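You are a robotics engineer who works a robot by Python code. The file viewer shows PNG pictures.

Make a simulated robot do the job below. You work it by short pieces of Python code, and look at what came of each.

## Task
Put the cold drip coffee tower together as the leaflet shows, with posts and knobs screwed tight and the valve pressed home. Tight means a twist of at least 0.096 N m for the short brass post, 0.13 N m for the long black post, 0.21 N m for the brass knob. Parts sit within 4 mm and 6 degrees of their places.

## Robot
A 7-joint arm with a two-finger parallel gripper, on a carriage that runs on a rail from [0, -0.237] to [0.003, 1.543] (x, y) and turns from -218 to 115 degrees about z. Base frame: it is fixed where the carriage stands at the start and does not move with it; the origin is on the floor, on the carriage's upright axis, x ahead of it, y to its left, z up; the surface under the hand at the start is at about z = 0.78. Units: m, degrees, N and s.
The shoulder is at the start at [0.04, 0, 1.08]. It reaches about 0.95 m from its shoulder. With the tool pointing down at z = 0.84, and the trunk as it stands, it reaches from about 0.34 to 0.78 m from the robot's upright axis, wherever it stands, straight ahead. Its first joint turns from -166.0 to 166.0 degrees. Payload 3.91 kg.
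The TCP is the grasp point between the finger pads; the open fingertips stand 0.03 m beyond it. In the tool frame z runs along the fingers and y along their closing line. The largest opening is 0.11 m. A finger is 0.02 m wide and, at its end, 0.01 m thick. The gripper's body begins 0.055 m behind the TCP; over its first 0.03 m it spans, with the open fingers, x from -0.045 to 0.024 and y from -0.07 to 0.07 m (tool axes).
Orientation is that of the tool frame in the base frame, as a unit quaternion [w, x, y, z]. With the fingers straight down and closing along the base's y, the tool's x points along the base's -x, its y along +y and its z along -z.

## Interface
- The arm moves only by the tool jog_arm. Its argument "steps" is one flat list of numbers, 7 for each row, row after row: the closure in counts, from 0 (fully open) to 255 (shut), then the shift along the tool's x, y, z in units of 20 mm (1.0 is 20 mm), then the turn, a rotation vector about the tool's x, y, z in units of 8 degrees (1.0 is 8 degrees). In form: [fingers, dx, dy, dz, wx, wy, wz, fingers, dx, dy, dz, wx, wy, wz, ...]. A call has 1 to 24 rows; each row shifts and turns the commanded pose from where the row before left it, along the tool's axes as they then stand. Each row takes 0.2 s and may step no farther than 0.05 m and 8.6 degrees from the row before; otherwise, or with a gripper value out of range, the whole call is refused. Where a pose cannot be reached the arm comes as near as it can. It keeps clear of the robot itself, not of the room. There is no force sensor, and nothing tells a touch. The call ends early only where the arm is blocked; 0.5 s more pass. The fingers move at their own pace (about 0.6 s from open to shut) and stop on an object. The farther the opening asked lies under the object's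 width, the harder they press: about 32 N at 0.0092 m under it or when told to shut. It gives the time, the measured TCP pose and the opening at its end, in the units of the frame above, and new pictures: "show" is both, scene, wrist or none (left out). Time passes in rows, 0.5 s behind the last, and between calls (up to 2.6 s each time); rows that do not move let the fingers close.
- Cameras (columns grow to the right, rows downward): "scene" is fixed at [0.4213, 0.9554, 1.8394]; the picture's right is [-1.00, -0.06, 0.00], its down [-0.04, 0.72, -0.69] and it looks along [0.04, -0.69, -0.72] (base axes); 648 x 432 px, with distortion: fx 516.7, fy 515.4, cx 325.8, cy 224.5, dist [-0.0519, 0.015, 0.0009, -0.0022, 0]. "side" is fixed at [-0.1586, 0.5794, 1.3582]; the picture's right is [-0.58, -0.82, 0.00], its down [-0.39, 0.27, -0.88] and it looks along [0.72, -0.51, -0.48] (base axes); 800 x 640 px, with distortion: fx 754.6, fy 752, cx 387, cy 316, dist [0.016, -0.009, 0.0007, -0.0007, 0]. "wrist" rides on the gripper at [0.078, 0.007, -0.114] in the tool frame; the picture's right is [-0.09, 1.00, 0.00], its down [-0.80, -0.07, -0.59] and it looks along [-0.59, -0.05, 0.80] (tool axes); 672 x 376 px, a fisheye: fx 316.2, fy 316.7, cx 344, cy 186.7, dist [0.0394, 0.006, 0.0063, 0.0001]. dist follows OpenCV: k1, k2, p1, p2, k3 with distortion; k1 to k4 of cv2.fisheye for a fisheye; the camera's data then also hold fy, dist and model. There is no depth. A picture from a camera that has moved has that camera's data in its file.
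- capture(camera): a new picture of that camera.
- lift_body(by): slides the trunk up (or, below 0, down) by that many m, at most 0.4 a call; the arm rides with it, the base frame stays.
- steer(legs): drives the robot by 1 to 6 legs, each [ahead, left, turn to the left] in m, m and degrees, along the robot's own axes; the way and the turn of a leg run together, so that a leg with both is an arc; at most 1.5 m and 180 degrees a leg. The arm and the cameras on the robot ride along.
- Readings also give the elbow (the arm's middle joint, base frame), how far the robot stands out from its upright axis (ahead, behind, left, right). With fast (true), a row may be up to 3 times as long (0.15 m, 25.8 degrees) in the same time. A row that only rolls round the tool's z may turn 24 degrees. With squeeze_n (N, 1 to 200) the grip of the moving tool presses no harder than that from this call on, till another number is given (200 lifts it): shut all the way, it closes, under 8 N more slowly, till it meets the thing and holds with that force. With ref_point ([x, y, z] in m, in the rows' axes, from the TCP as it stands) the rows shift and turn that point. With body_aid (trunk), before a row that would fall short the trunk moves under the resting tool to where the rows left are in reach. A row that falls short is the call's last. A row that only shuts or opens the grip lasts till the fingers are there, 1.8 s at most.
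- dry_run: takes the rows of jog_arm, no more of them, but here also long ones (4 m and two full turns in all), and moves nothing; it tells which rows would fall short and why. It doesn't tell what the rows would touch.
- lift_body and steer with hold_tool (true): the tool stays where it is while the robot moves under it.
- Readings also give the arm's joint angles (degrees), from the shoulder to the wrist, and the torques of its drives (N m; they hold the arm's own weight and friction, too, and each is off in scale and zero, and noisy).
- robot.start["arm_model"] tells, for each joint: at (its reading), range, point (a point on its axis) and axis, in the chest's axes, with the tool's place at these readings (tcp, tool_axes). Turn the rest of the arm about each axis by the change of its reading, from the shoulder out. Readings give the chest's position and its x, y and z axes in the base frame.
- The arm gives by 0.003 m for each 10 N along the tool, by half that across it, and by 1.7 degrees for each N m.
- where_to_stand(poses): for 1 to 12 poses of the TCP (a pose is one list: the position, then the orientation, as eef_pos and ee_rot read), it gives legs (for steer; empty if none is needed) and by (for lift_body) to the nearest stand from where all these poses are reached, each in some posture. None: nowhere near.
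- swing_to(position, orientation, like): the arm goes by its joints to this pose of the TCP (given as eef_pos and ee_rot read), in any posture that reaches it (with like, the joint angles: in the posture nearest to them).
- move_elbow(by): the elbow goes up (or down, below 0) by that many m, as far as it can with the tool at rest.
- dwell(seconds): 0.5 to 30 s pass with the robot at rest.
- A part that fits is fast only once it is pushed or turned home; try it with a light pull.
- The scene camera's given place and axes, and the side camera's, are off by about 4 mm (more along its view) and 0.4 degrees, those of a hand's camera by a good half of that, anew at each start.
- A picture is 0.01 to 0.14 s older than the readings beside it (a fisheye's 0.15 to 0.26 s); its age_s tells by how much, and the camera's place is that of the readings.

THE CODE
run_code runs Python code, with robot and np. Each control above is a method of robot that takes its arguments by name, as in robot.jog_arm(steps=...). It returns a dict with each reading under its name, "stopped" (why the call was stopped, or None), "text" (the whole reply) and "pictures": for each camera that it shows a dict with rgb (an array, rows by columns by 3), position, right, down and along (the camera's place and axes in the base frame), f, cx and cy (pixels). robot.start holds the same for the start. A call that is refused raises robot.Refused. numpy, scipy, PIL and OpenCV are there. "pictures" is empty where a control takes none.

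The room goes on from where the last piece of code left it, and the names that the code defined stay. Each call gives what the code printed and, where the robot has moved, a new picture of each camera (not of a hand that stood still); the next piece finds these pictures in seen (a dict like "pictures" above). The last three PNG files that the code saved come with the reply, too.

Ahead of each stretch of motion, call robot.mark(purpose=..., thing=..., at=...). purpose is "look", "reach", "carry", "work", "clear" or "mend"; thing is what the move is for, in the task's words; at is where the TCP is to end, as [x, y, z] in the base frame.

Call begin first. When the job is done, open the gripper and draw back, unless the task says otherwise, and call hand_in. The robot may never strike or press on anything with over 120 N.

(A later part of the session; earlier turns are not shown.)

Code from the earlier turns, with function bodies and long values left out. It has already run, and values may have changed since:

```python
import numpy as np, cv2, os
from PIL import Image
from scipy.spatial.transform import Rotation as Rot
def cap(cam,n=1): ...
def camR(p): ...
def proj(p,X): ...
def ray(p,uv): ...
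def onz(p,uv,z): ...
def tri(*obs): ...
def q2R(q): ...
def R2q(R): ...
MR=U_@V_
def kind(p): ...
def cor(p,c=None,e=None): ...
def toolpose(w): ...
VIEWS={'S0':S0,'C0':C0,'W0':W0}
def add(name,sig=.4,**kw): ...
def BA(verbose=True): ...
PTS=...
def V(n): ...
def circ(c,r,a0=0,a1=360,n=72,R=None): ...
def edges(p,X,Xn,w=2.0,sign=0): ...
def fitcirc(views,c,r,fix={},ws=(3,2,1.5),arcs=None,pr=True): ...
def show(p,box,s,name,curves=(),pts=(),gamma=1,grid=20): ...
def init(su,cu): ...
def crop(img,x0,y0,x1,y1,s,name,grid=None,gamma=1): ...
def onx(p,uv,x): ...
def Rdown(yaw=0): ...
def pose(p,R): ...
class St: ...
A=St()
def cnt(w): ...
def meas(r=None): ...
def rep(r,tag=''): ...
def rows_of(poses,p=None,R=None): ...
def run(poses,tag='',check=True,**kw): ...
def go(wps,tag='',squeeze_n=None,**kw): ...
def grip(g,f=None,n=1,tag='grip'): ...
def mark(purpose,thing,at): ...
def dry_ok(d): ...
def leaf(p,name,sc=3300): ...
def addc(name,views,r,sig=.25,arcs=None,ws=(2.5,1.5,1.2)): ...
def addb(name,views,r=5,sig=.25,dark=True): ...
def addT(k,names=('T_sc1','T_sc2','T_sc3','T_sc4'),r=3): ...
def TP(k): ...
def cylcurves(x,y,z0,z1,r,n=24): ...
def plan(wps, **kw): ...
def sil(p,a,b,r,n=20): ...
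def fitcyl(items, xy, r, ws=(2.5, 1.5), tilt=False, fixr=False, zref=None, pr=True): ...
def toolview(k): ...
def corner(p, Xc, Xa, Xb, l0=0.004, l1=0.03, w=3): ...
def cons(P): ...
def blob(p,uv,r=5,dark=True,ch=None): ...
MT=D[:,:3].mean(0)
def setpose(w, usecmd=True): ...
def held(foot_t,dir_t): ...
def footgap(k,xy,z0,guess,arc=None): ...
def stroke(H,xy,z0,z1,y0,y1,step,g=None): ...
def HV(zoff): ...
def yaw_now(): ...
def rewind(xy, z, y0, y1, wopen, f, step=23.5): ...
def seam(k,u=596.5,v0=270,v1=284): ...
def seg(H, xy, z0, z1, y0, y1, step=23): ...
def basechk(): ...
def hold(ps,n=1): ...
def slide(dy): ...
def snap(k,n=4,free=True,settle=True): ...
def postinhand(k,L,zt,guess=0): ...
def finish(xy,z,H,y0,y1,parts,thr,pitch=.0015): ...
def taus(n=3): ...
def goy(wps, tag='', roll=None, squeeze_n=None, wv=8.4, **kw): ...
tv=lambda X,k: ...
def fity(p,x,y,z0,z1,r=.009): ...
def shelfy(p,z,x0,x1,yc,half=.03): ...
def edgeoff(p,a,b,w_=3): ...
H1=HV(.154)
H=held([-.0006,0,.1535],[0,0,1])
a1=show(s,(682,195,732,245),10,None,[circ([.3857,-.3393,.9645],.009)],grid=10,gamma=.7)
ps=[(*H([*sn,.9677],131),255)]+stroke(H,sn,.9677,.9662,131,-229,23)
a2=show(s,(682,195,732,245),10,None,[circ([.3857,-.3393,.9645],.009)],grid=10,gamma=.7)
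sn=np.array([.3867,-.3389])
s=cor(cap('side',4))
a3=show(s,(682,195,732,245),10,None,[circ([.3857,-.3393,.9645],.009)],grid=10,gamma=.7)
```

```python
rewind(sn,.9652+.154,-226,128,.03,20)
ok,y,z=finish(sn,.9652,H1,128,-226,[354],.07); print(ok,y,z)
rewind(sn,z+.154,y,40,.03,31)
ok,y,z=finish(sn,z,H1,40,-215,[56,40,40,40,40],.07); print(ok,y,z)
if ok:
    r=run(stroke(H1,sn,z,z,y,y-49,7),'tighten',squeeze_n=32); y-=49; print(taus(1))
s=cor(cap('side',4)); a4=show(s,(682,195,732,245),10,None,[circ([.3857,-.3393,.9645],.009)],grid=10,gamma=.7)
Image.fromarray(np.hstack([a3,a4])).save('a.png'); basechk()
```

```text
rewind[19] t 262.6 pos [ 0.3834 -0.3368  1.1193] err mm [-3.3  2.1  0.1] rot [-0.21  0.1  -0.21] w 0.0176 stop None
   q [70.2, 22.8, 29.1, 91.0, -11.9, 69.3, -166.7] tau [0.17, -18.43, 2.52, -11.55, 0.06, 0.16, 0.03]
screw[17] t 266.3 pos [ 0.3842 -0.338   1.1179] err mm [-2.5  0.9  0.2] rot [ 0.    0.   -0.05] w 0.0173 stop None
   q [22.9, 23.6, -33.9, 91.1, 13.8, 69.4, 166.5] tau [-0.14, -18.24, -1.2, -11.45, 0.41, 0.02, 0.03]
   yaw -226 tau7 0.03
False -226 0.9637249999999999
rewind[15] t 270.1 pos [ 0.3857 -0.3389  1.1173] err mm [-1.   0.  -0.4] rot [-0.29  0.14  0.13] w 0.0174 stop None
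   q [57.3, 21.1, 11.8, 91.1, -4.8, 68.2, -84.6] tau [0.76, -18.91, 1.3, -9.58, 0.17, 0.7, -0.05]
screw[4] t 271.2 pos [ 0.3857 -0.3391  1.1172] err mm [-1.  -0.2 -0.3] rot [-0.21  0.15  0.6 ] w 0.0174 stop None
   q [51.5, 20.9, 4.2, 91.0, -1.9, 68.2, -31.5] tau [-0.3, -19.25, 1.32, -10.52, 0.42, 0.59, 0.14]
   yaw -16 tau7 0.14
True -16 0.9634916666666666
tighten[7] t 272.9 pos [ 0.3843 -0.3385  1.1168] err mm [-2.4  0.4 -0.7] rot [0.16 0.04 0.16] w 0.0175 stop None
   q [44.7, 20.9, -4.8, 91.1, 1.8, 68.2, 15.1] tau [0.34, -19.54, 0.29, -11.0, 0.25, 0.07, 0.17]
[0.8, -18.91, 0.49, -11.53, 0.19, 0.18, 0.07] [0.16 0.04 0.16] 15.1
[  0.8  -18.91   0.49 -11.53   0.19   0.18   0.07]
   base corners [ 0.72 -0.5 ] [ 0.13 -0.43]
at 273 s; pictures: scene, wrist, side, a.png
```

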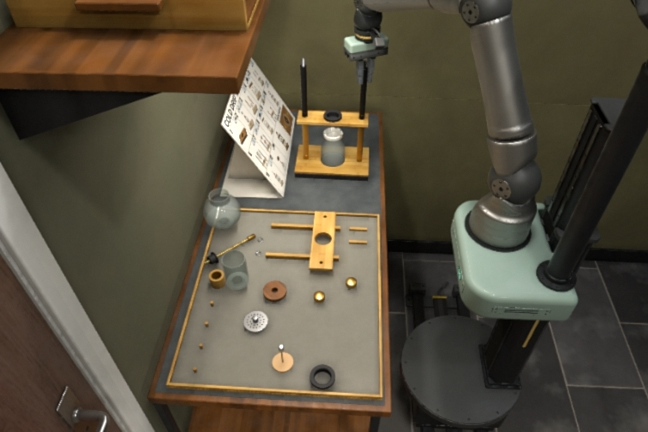

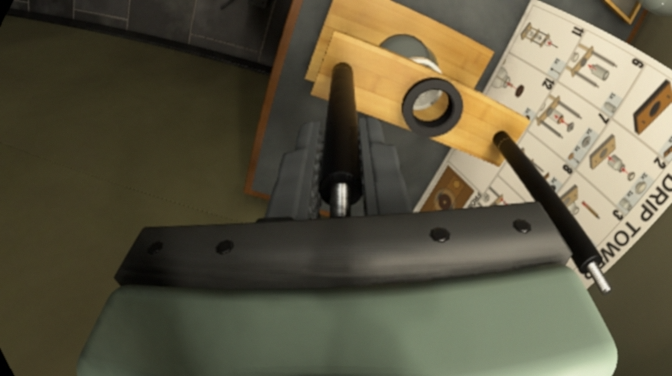

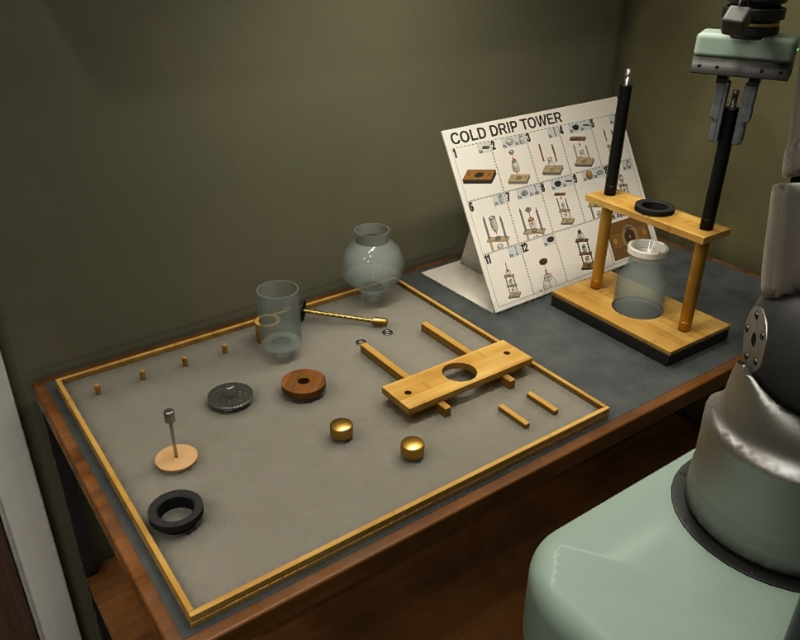

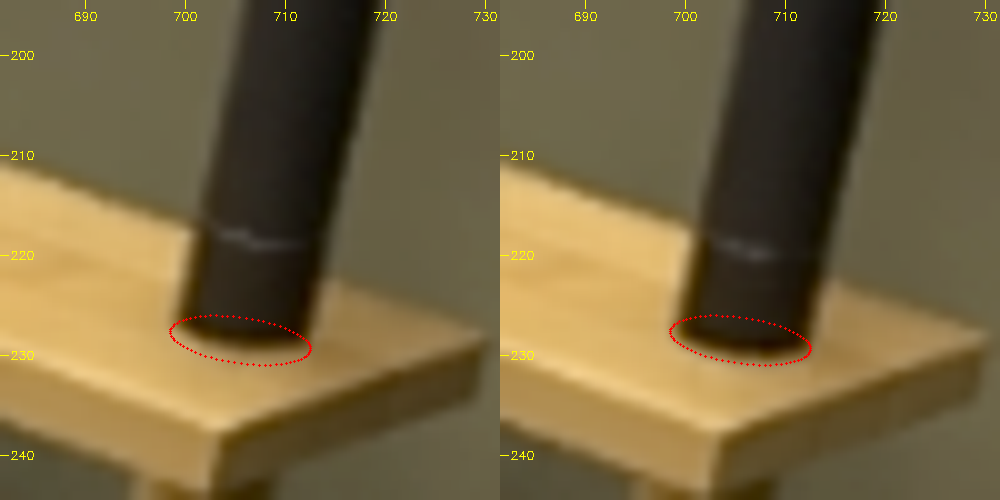

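```python
A.yaw=y
s=V('S35'); c=V('C35')
cy=fitcirc([s,c,V('W31'),V('W34')],[.6875,.1685,.8935],.0278,ws=(2,1.5))
cyi=fitcirc([V('W31'),V('W34')],[.6875,.1685,.8935],.025,ws=(1.5,1.2),fix={'z':cy[2]})
X,Y=cy[:2]
cur=[circ([X,Y,z_],r_,n=48) for z_,r_ in((cy[2],.028),(.808,.028),(.808,.016),(.786,.016))]
a=show(s,(250,270,310,370),8,None,cur,grid=10,gamma=.7)
b=show(V('W34'),(20,10,160,130),6.67,None,cur,grid=10,gamma=.7)
Image.fromarray(np.hstack([a[:800],b[:800]])).save('a.png')
F=PTS['filter']; D=PTS['disp']; print(F,D)
print('filter knob top',tri((s,(168,411.5)),(c,(280.7,345.5))),'disp knob top',tri((s,(229,387.5)),(c,(255,317.7)),(V('W3'),(148.5,88))))
cur=[circ([F[0],F[1],z_],r_,n=36) for z_,r_ in((F[2],.024),(.786,.024),(.862,.005),(.850,.005))]+[circ([D[0],D[1],z_],r_,n=36) for z_,r_ in((D[2],.029),(.786,.024),(.812,.006),(D[2],.006))]
show(s,(145,375,260,480),10,'b.png',cur,grid=10,gamma=.7)
show(V('W3'),(110,20,220,135),8,'c.png',cur,grid=10,gamma=.9);
```

```text
[0.6874 0.1686 0.8931 0.0277] n 237 med 0.46
[0.6866 0.1674 0.8931 0.0263] n 102 med 0.28
[0.5492 0.3787 0.7928] [0.6264 0.2753 0.7946]
filter knob top (array([0.5489, 0.378 , 0.8579]), [array([ 0.9, -1. ]), array([0. , 0.7])]) disp knob top (array([0.6258, 0.275 , 0.807 ]), [array([ 0.4, -0.6]), array([-0.1,  0.1]), array([ 0.9, -1. ])])
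at 273 s; pictures: a.png, b.png, c.png
```

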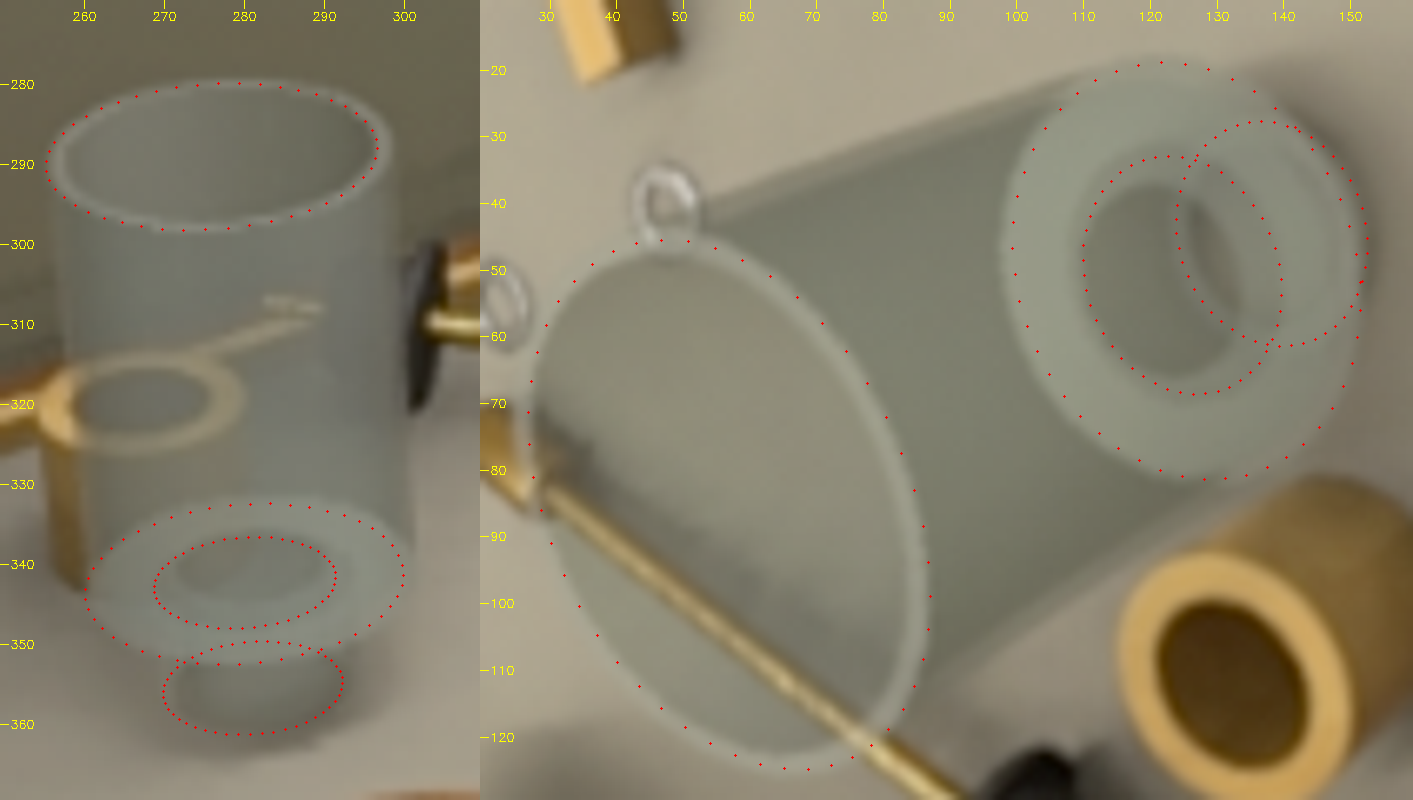

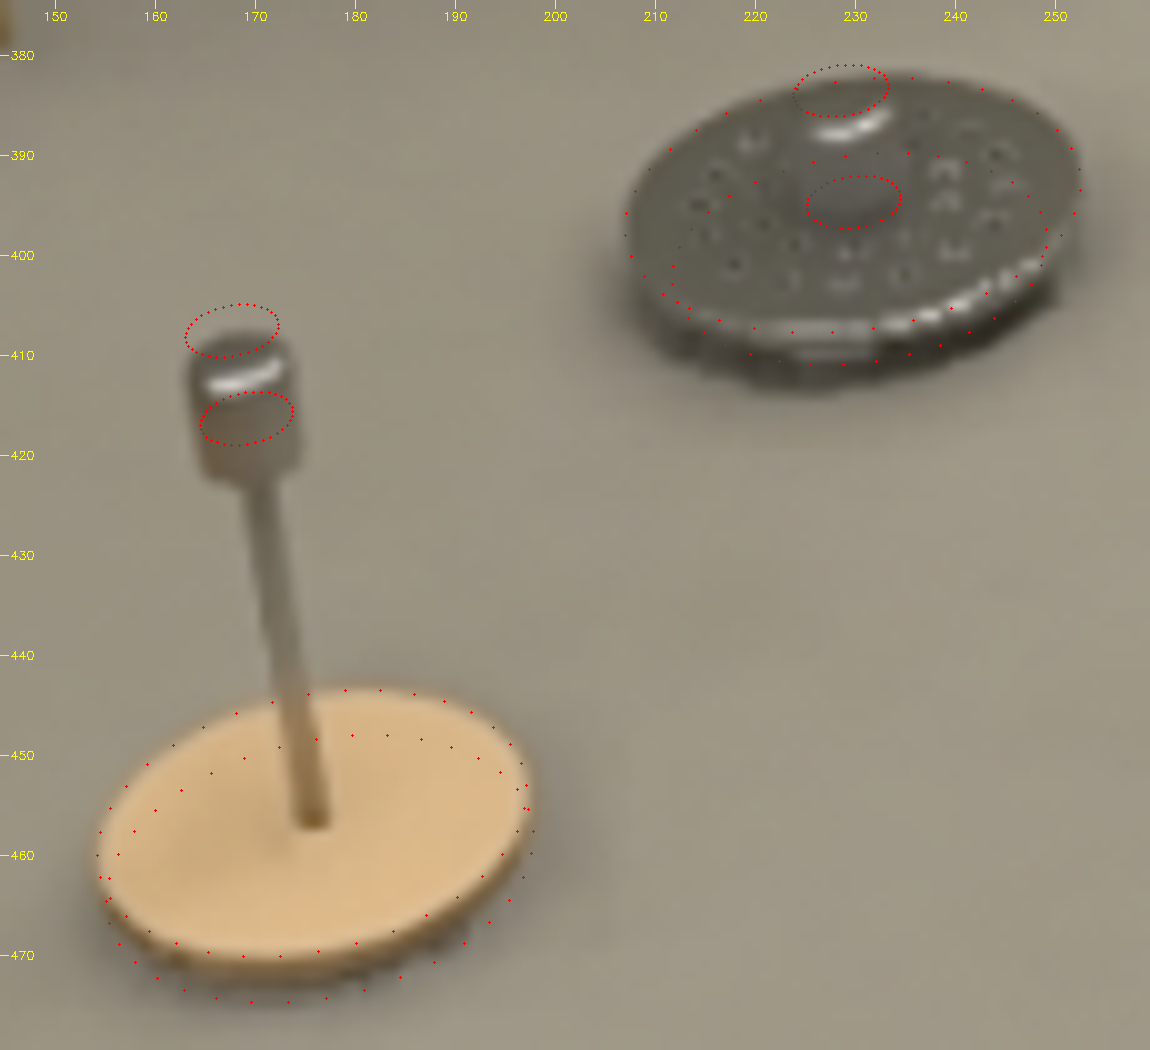

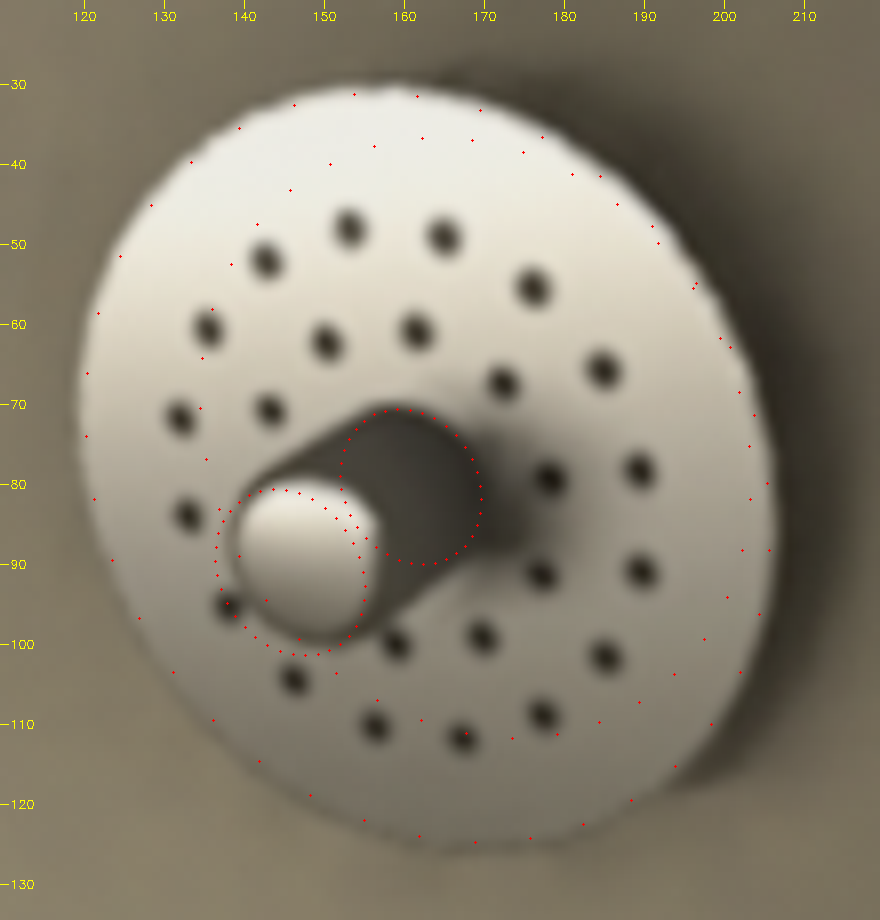

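```python
mark('clear','long black post',A.p+[-.015,.05,0])
run([(A.p,A.R,cnt(.045))],'open')
A.p=A.p+[-.0012,.0006,-.0002]
CY=np.array([.6873,.1678])
mark('reach','glass cylinder',[CY[0],CY[1],.875])
goy([(A.p+[-.018,.05,.002],),([CY[0]-.02,CY[1]-.02,.99],-40,cnt(.085)),([CY[0],CY[1],.95],),([CY[0],CY[1],.875],)],'to cylinder',blend=.03,v=.048,acc=.013,vend=.01)
grip(255,14)
w,s,c=snap(37,4,settle=False)
tp,tR=TP(37); t=toolview(37); print(tp)
fl=fitcirc([t],[0,0,.809-tp[2]],.028,fix={'z':.809-tp[2]},ws=(3,2,1.5))
fh=fitcirc([t],[0,0,.809-tp[2]],.013,fix={'z':.809-tp[2]},ws=(3,2,1.5))
rim=fitcirc([t],[0,0,.894-tp[2]],.0283,fix={'z':.894-tp[2],'r':.0283},ws=(3,2,1.5),arcs=[(110,250)])
show(t,(240,30,440,225),5,'a.png',[circ(fl[:3],fl[3]),circ(fh[:3],fh[3]),circ(rim[:3],rim[3])],gamma=.8);
```

```text
open[1] t 273.9 pos [ 0.3842 -0.3384  1.1168] err mm [-2.5  0.5 -0.7] rot [-0.41 -0.01  0.07] w 0.0452 stop None
   q [44.5, 20.6, -4.9, 91.4, 1.6, 67.7, 15.3] tau [0.14, -19.52, 0.46, -11.0, 0.12, 0.01, 0.03]
to cylinder[20] t 278.2 pos [0.6851 0.1674 0.8728] err mm [-2.2 -0.4 -2.2] rot [-0.46  0.41  0.01] w 0.0851 stop None
   q [-5.4, 57.8, 9.2, 67.2, -9.8, 56.2, 56.0] tau [0.18, -29.04, 1.83, -10.06, 0.17, 0.04, 0.03]
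grip[1] t 280.2 pos [0.6852 0.1676 0.8727] err mm [-2.1 -0.2 -2.3] rot [-0.35  0.37  0.01] w 0.0571 stop None
   q [-5.4, 57.8, 9.2, 67.3, -9.8, 56.0, 56.0] tau [0.96, -29.19, 2.07, -9.92, 0.21, 0.04, -0.06]
[0.6865 0.1673 0.8735]
[-0.0013  0.     -0.0645  0.0287] n 53 med 0.17
[ 0.0002 -0.0003 -0.0645  0.0131] n 67 med 0.16
[ 0.001  -0.0002  0.0205  0.0283] n 40 med 0.48
at 280 s; pictures: scene, wrist, side, a.png
```

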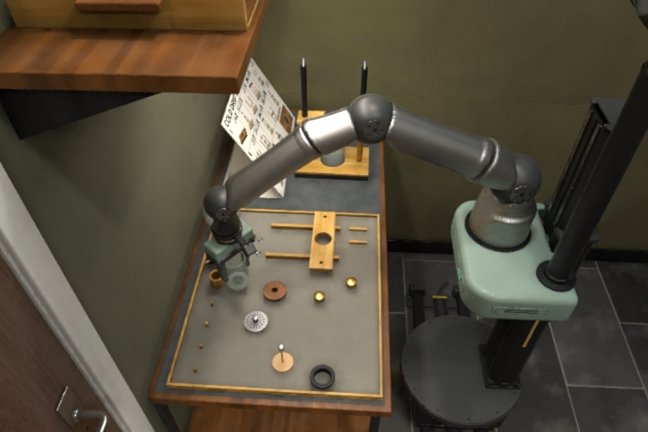

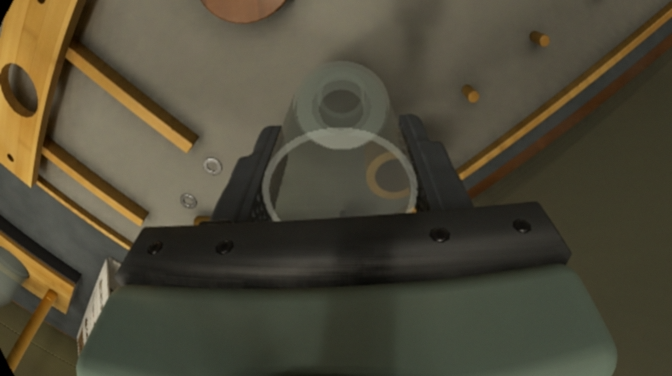

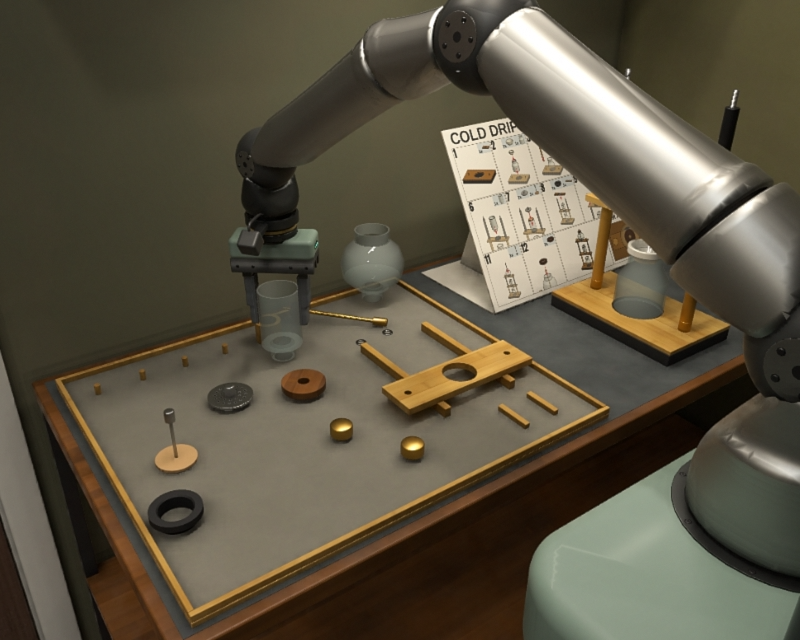

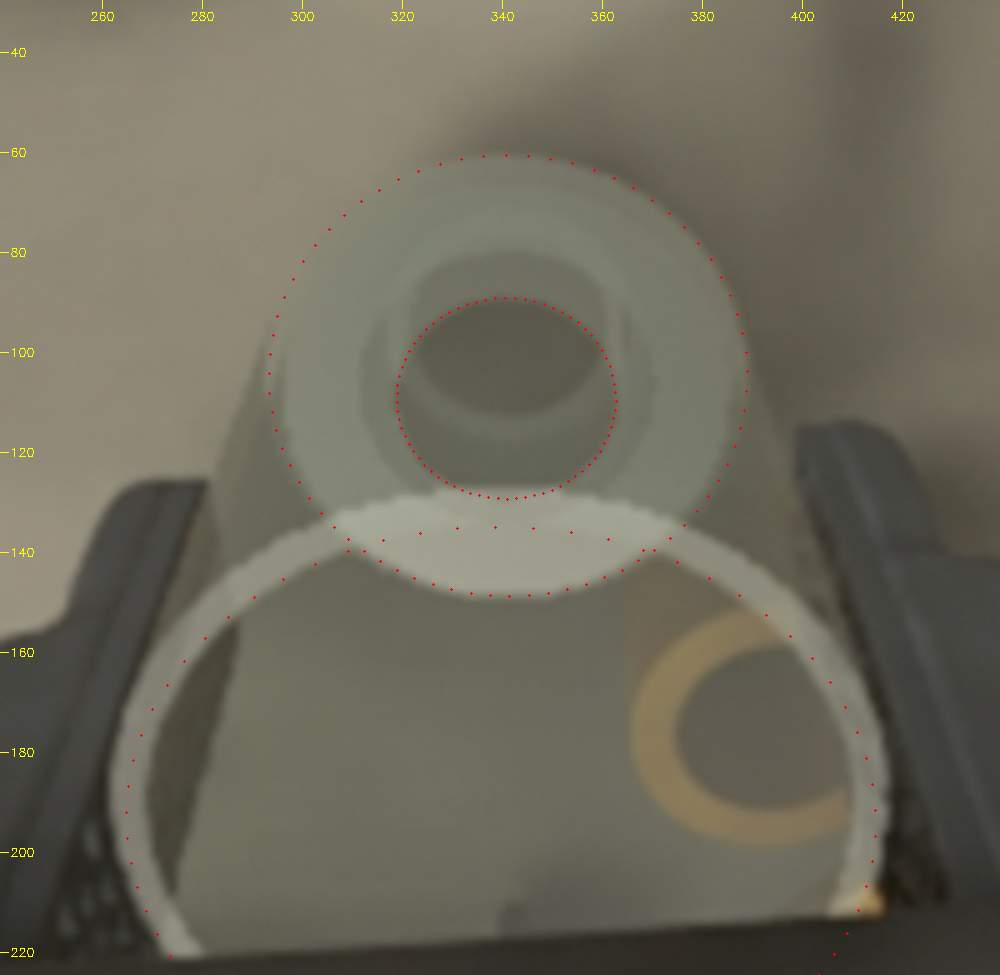

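```python
def resync(k,gain=.8):
    W=VIEWS['W%d'%k]; R1_=W['raw'][1].T@MR; p1=W['raw'][0]-R1_@MT; p2,R2=meas(W['r'])
    e1=Rot.from_matrix(R1_@A.R.T).as_rotvec(); e2=Rot.from_matrix(R2@A.R.T).as_rotvec()
    print('resync pos',np.round((p1-A.p)*1e3,1),np.round((p2-A.p)*1e3,1),'rot',np.round(np.degrees(e1),2),np.round(np.degrees(e2),2))
    A.p=A.p+gain*((p1+p2)/2-A.p); A.R=Rot.from_rotvec(gain*(e1+e2)/2).as_matrix()@A.R
resync(37)
TC=np.array([.4709,-.3404])
mark('carry','glass cylinder',[TC[0],TC[1],1.04])
p=A.p.copy()
goy([(p+[0,0,.07],-40),([.49,-.17,1.115],),([TC[0],TC[1],1.115],),([TC[0],TC[1],1.078],)],'carry cylinder',blend=.03,v=.048,acc=.015,vend=.012)
w,s,c=snap(38,4)
tp,tR=TP(38); t=toolview(38); print(tp)
fh=fitcirc([t],[0,0,-.0645],.013,fix={'z':-.0645},ws=(2,1.5))
ri=fitcirc([w],[.4712,-.3403,.9725],.028,fix={'z':.9725,'r':.0279},ws=(2.5,1.5),arcs=[(-130,50)])
show(w,(260,20,420,170),6,'a.png',[circ(ri[:3],ri[3]),circ(ri[:3],.018),circ(tv(fh[:3],38),fh[3]),circ(tv([fh[0],fh[1],-.086],38),.016)],gamma=.7)
show(s,(620,120,710,230),9,'b.png',[circ(ri[:3],ri[3]),circ(tv([fh[0],fh[1],-.086],38),.016),circ(tv([fh[0],fh[1],-.0675],38),.029)],gamma=.7,grid=10);
```

```text
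resync pos [-0.3 -1.3 -2.1] [-2.1 -0.2 -2.3] rot [-0.25  0.47 -0.04] [-0.35  0.37  0.01]
carry cylinder[19] t 284.3 pos [ 0.4695 -0.3391  1.0768] err mm [-1.4  1.3 -1.2] rot [ 0.07 -0.15  0.01] w 0.0571 stop None
   q [45.3, 31.6, 4.5, 80.7, -2.3, 67.6, -0.6] tau [0.36, -24.03, 1.16, -12.0, 0.23, 0.1, -0.03]
settled [ 0.4696 -0.339   1.0771] err [-1.3  1.4 -0.9] [ 0.07 -0.15  0.01] w 0.0571 tau [0.61, -22.84, 1.15, -11.66, 0.19, 0.05, -0.05]
[ 0.4704 -0.3398  1.0775]
[ 0.0001 -0.0004 -0.0645  0.0131] n 57 med 0.23
[ 0.4731 -0.3407  0.9725  0.0279] n 46 med 0.29
at 285 s; pictures: scene, wrist, side, a.png, b.png
```

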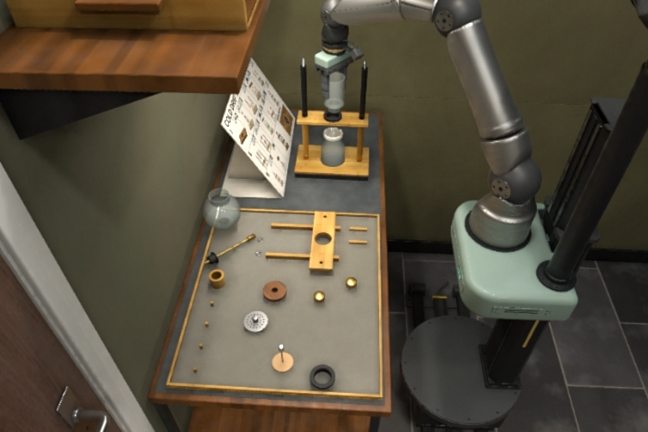

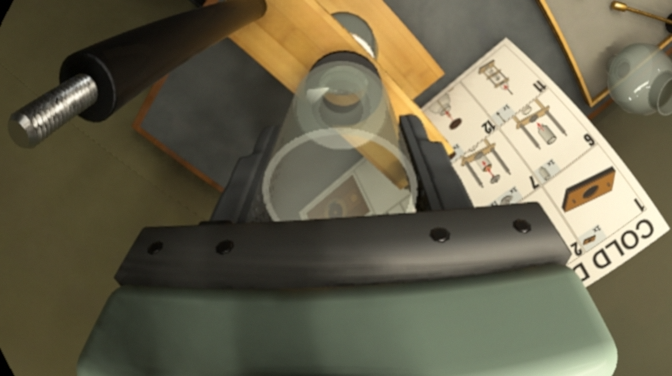

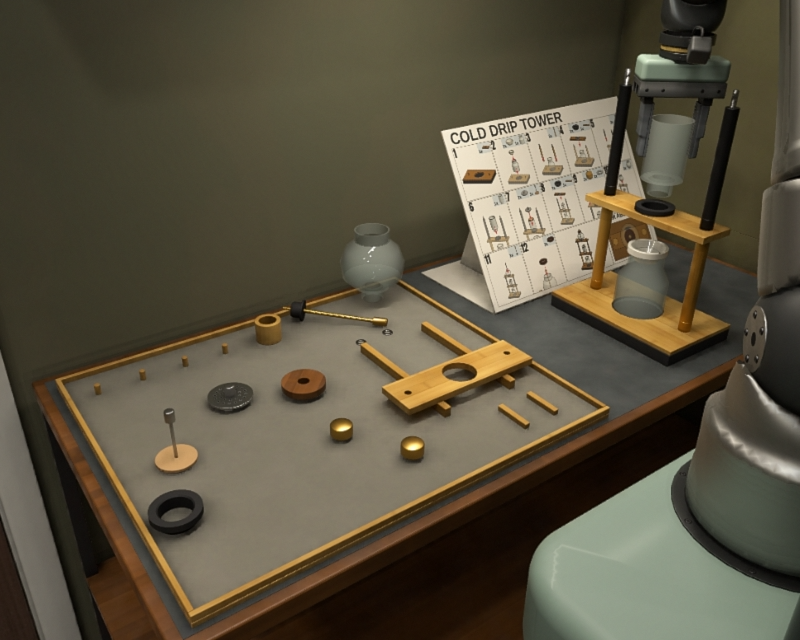

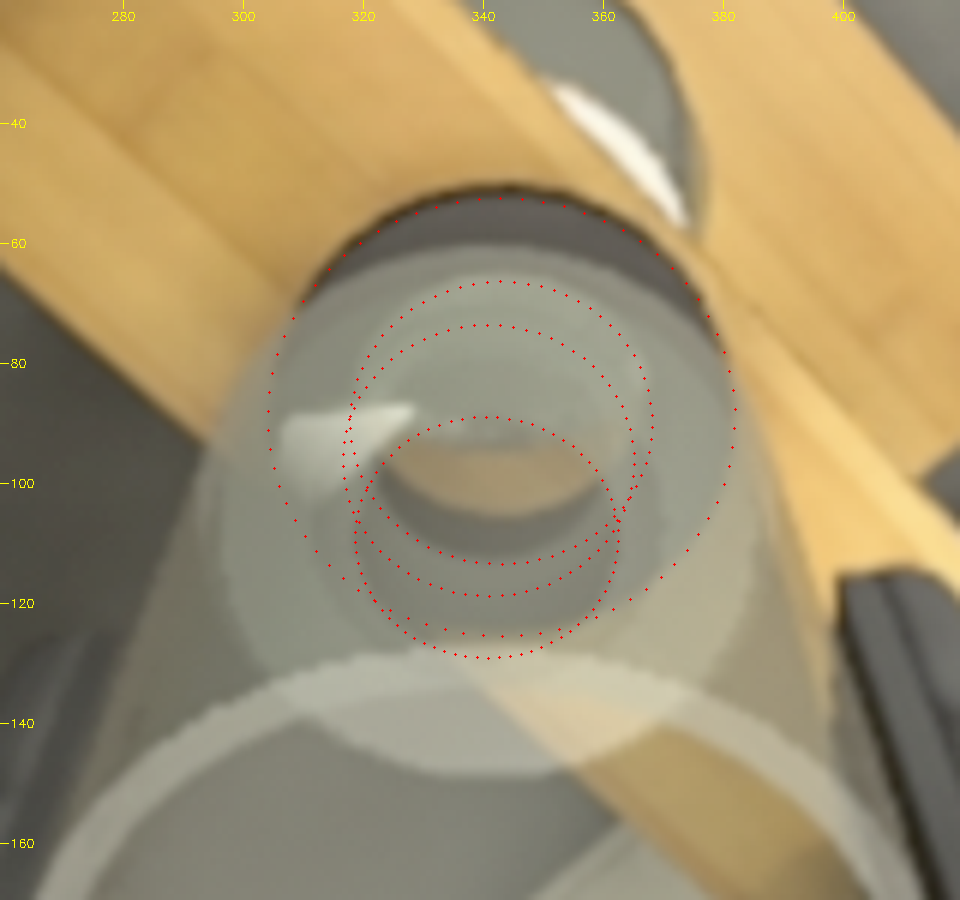

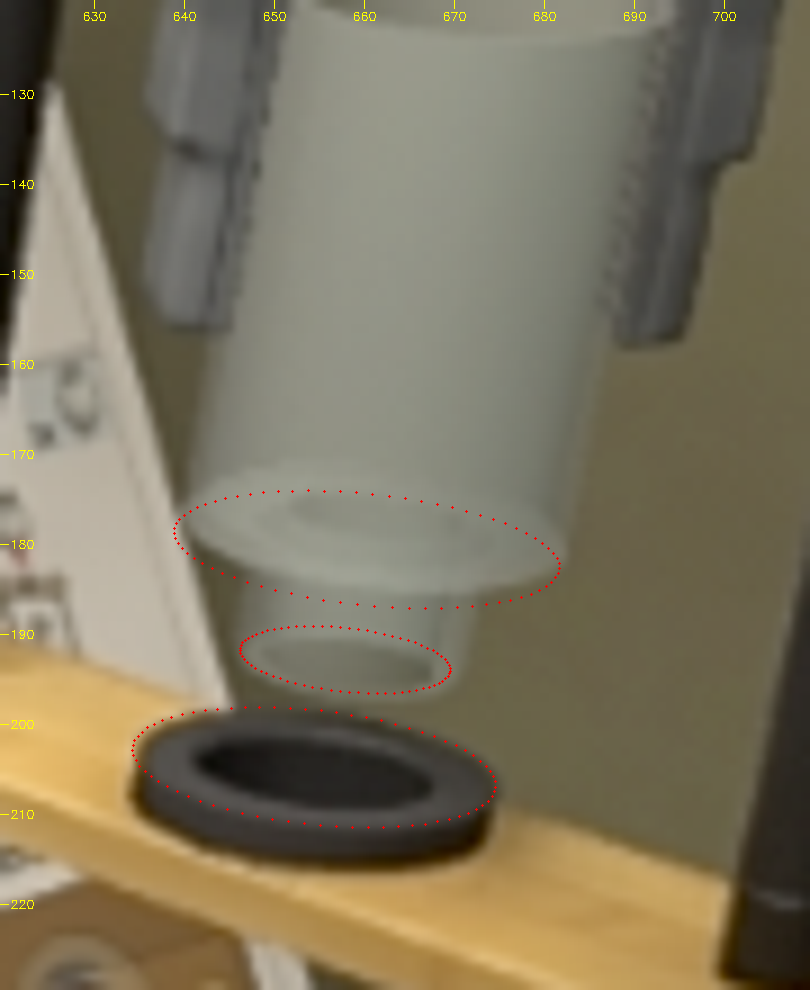

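```python
p=A.p+[.0026,-.0003,0]
goy([([p[0],p[1],1.064],),([p[0],p[1],1.0405],)],'seat cylinder',v=.007,blend=.003,vend=.003)
s=cor(cap('side',4)); show(s,(620,120,710,230),8,'b.png',[circ([.472,-.3404,.9725],.028)],gamma=.7,grid=10);
```

```text
seat cylinder[7] t 286.4 pos [ 0.4728 -0.3395  1.0399] err mm [-0.7  1.2 -0.6] rot [ 0.07 -0.15  0.01] w 0.0571 stop None
   q [44.9, 33.9, 4.2, 83.1, -2.4, 63.0, -0.4] tau [0.61, -23.44, 1.08, -11.26, 0.18, 0.04, -0.05]
at 286 s; pictures: scene, wrist, side, b.png
```

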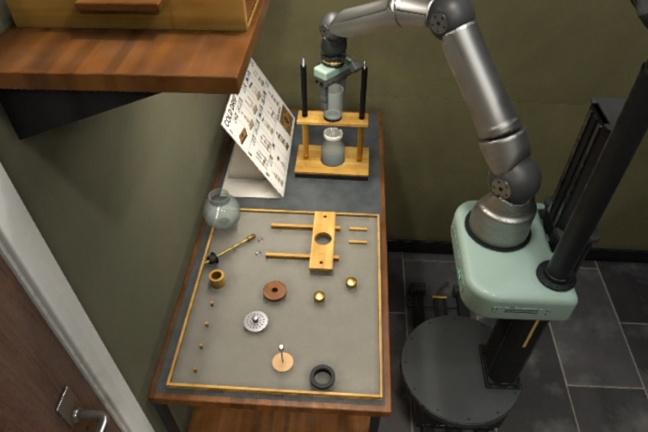

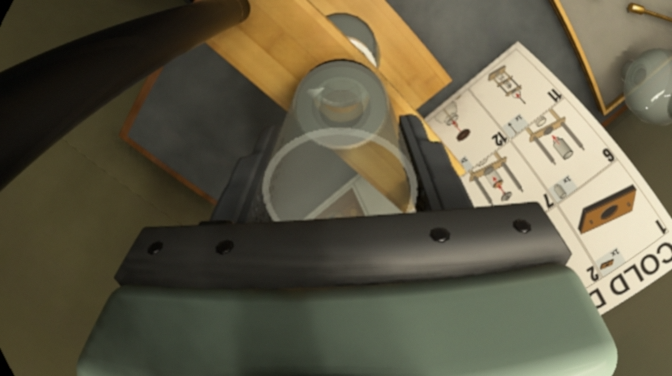

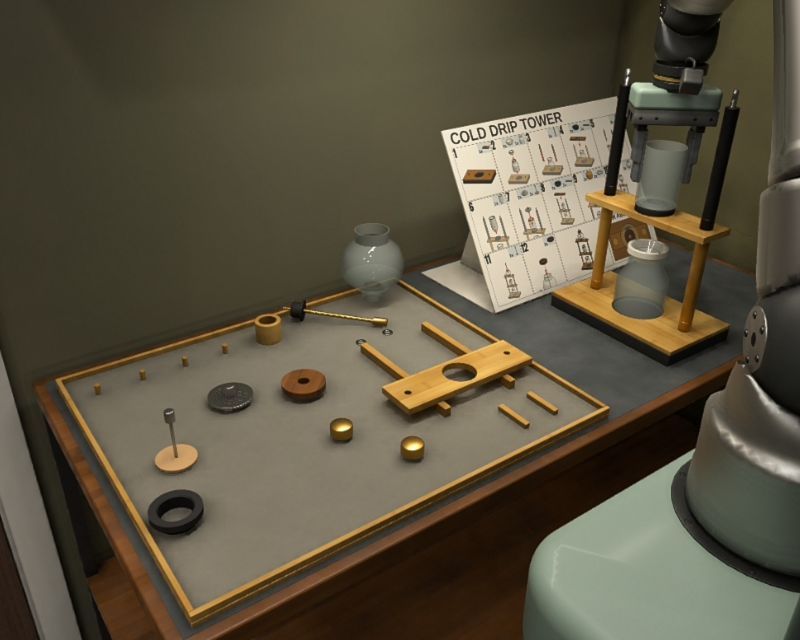

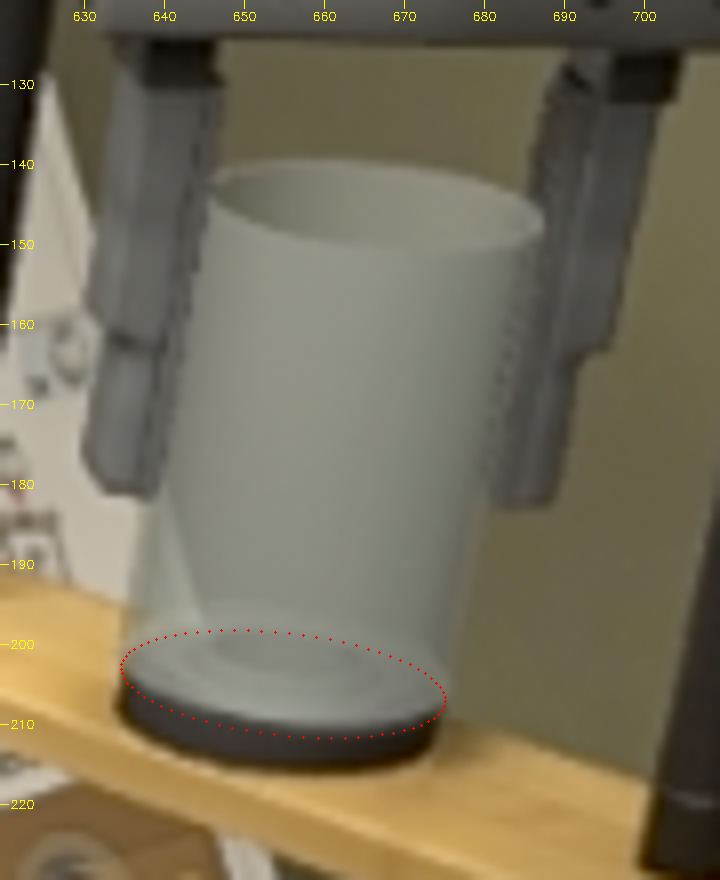

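```python
goy([([p[0],p[1],1.038],)],'touch',v=.002)
mark('clear','glass cylinder',[p[0],p[1],1.11])
run([(A.p,A.R,cnt(.076))],'open')
TCc=p[:2].copy()
FI=np.array([.5492,.3783])
mark('reach','filter',[FI[0],FI[1],.878])
goy([([p[0],p[1],1.12],),([.48,-.22,1.12],),([FI[0],FI[1]-.02,.96],-40,cnt(.035)),([FI[0],FI[1],.93],),([FI[0],FI[1],.8785],)],'to filter',blend=.025,v=.049,acc=.02,vend=.01)
grip(255,12)
w,s,c=snap(39,4,settle=False)
tp,tR=TP(39); t=toolview(39); print(tp)
fd=fitcirc([t],[0,0,.7928-tp[2]],.024,fix={'z':.7928-tp[2]},ws=(3,2,1.5),arcs=[(90,270)])
show(t,(260,30,420,190),5,'a.png',[circ(fd[:3],fd[3]),circ([0,0,.858-tp[2]],.006,n=24)],gamma=.8);
```

```text
touch[2] t 287.1 pos [ 0.4718 -0.34    1.0384] err mm [-1.7  0.7  0.4] rot [ 0.07 -0.15  0.01] w 0.0571 stop None
   q [44.9, 34.1, 4.1, 83.2, -2.4, 62.7, -0.4] tau [0.14, -23.11, 1.02, -11.47, 0.14, 0.18, 0.01]
open[1] t 287.6 pos [ 0.4718 -0.3401  1.0384] err mm [-1.7  0.6  0.4] rot [-0.04 -0.11  0.01] w 0.0762 stop None
   q [44.9, 34.1, 4.1, 83.2, -2.4, 62.7, -0.3] tau [0.84, -23.38, 1.35, -10.94, 0.25, 0.09, -0.04]
to filter[22] t 292.5 pos [0.55   0.3775 0.8774] err mm [ 0.8 -0.8 -1.1] rot [ 0.18 -0.19  0.01] w 0.0358 stop None
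   q [-23.0, 50.7, 15.6, 82.5, -15.9, 48.7, 83.6] tau [0.19, -26.32, 2.49, -9.31, 0.26, 0.02, -0.01]
grip[1] t 294.4 pos [0.55   0.3776 0.8772] err mm [ 0.8 -0.7 -1.3] rot [ 0.18 -0.19  0.01] w 0.011 stop None
   q [-23.0, 50.7, 15.5, 82.5, -15.9, 48.7, 83.6] tau [0.63, -26.37, 2.67, -9.54, 0.19, 0.12, -0.04]
[0.5494 0.3783 0.8783]
[-0.0002 -0.0004 -0.0855  0.0239] n 72 med 0.07
at 294 s; pictures: scene, wrist, side, a.png
```

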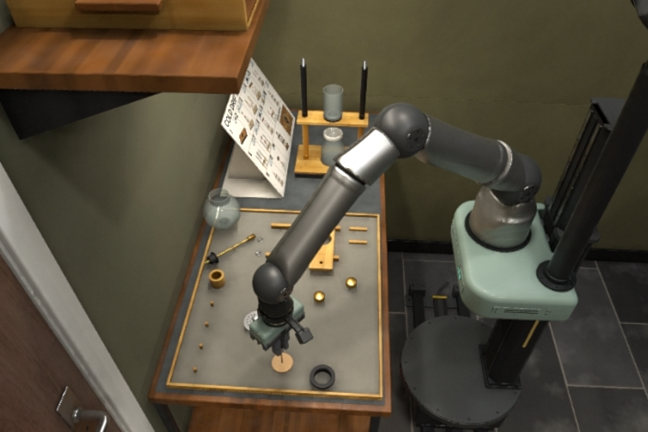

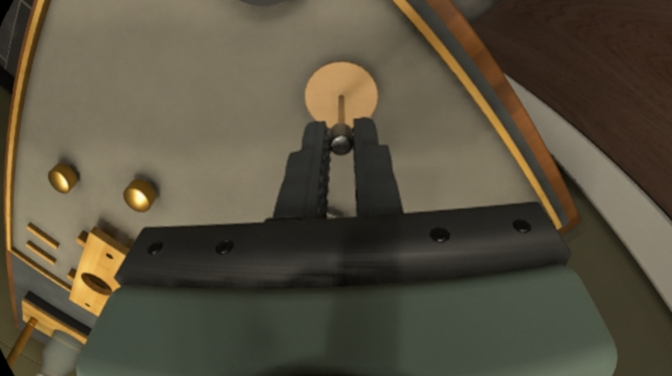

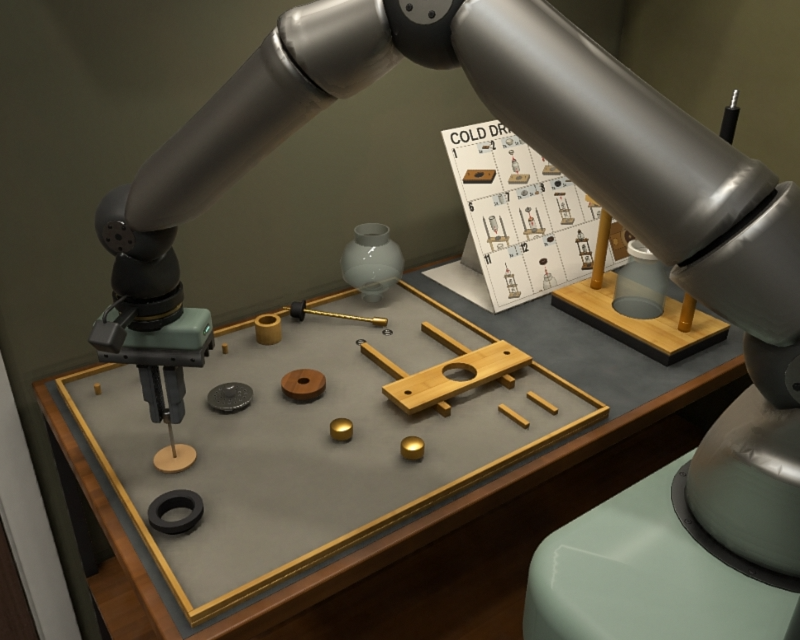

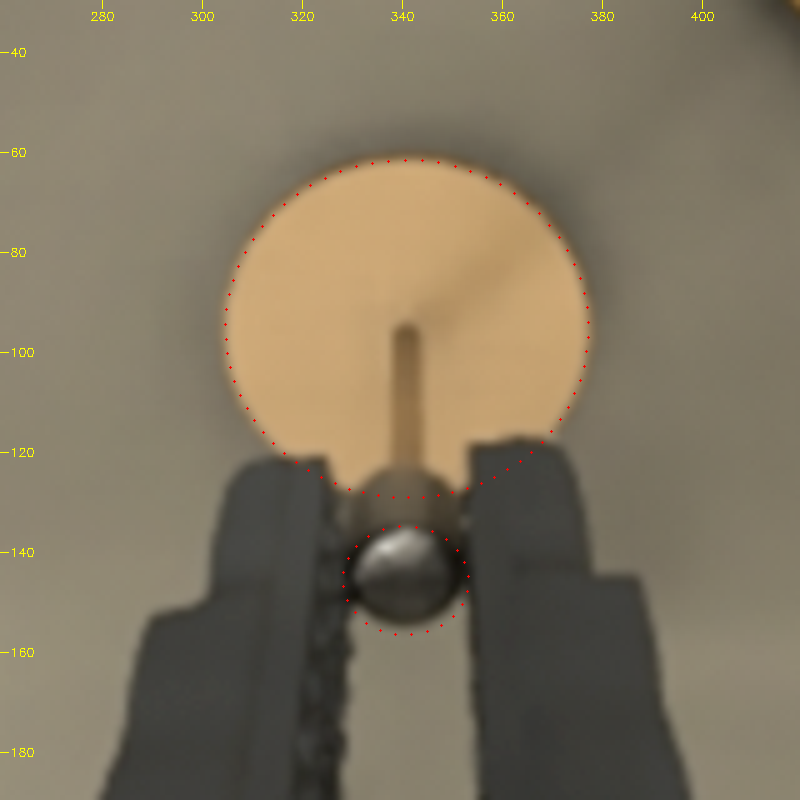

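```python
mark('carry','filter',[TCc[0],TCc[1],1.066])
q=TCc+[-.0006,.0002]
goy([([FI[0],FI[1],.93],),([.485,-.2,1.19],),([q[0],q[1],1.19],),([q[0],q[1],1.168],)],'carry filter',blend=.025,v=.049,acc=.017,vend=.012)
w,s,c=snap(40,4)
tp,tR=TP(40); t=toolview(40); print(tp)
fd=fitcirc([t],[0,0,-.0855],.024,fix={'z':-.0855,'r':.0239},ws=(2,1.5),arcs=[(90,270)])
rim=fitcirc([w],[.472,-.3405,1.059],.029,fix={'z':1.059,'r':.0289},ws=(2.5,1.5),arcs=[(50,230)])
print(tv(fd[:3],40))
show(w,(270,20,410,150),6,'a.png',[circ(rim[:3],rim[3]),circ(tv(fd[:3],40),fd[3])],gamma=.8)
show(s,(625,80,715,170),9,'b.png',[circ(rim[:3],rim[3]),circ(tv(fd[:3],40),fd[3])],gamma=.7,grid=10);
```

```text
carry filter[21] t 299.0 pos [ 0.4718 -0.339   1.1665] err mm [-1.1  1.5 -1.5] rot [ 0.18 -0.19  0.01] w 0.011 stop None
   q [44.4, 29.4, 3.6, 69.9, -1.5, 80.9, -1.0] tau [0.25, -22.99, 1.16, -11.62, 0.13, 0.08, 0.02]
settled [ 0.4718 -0.3389  1.1666] err [-1.1  1.6 -1.4] [ 0.18 -0.19  0.01] w 0.011 tau [0.61, -22.91, 1.18, -12.04, 0.19, 0.13, -0.02]
[ 0.4718 -0.3397  1.1672]
[-0.0003 -0.0003 -0.0855  0.0239] n 68 med 0.26
[ 0.4719 -0.3401  1.059   0.0289] n 68 med 0.14
[ 0.4715 -0.3395  1.0817]
at 300 s; pictures: scene, wrist, side, a.png, b.png
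```

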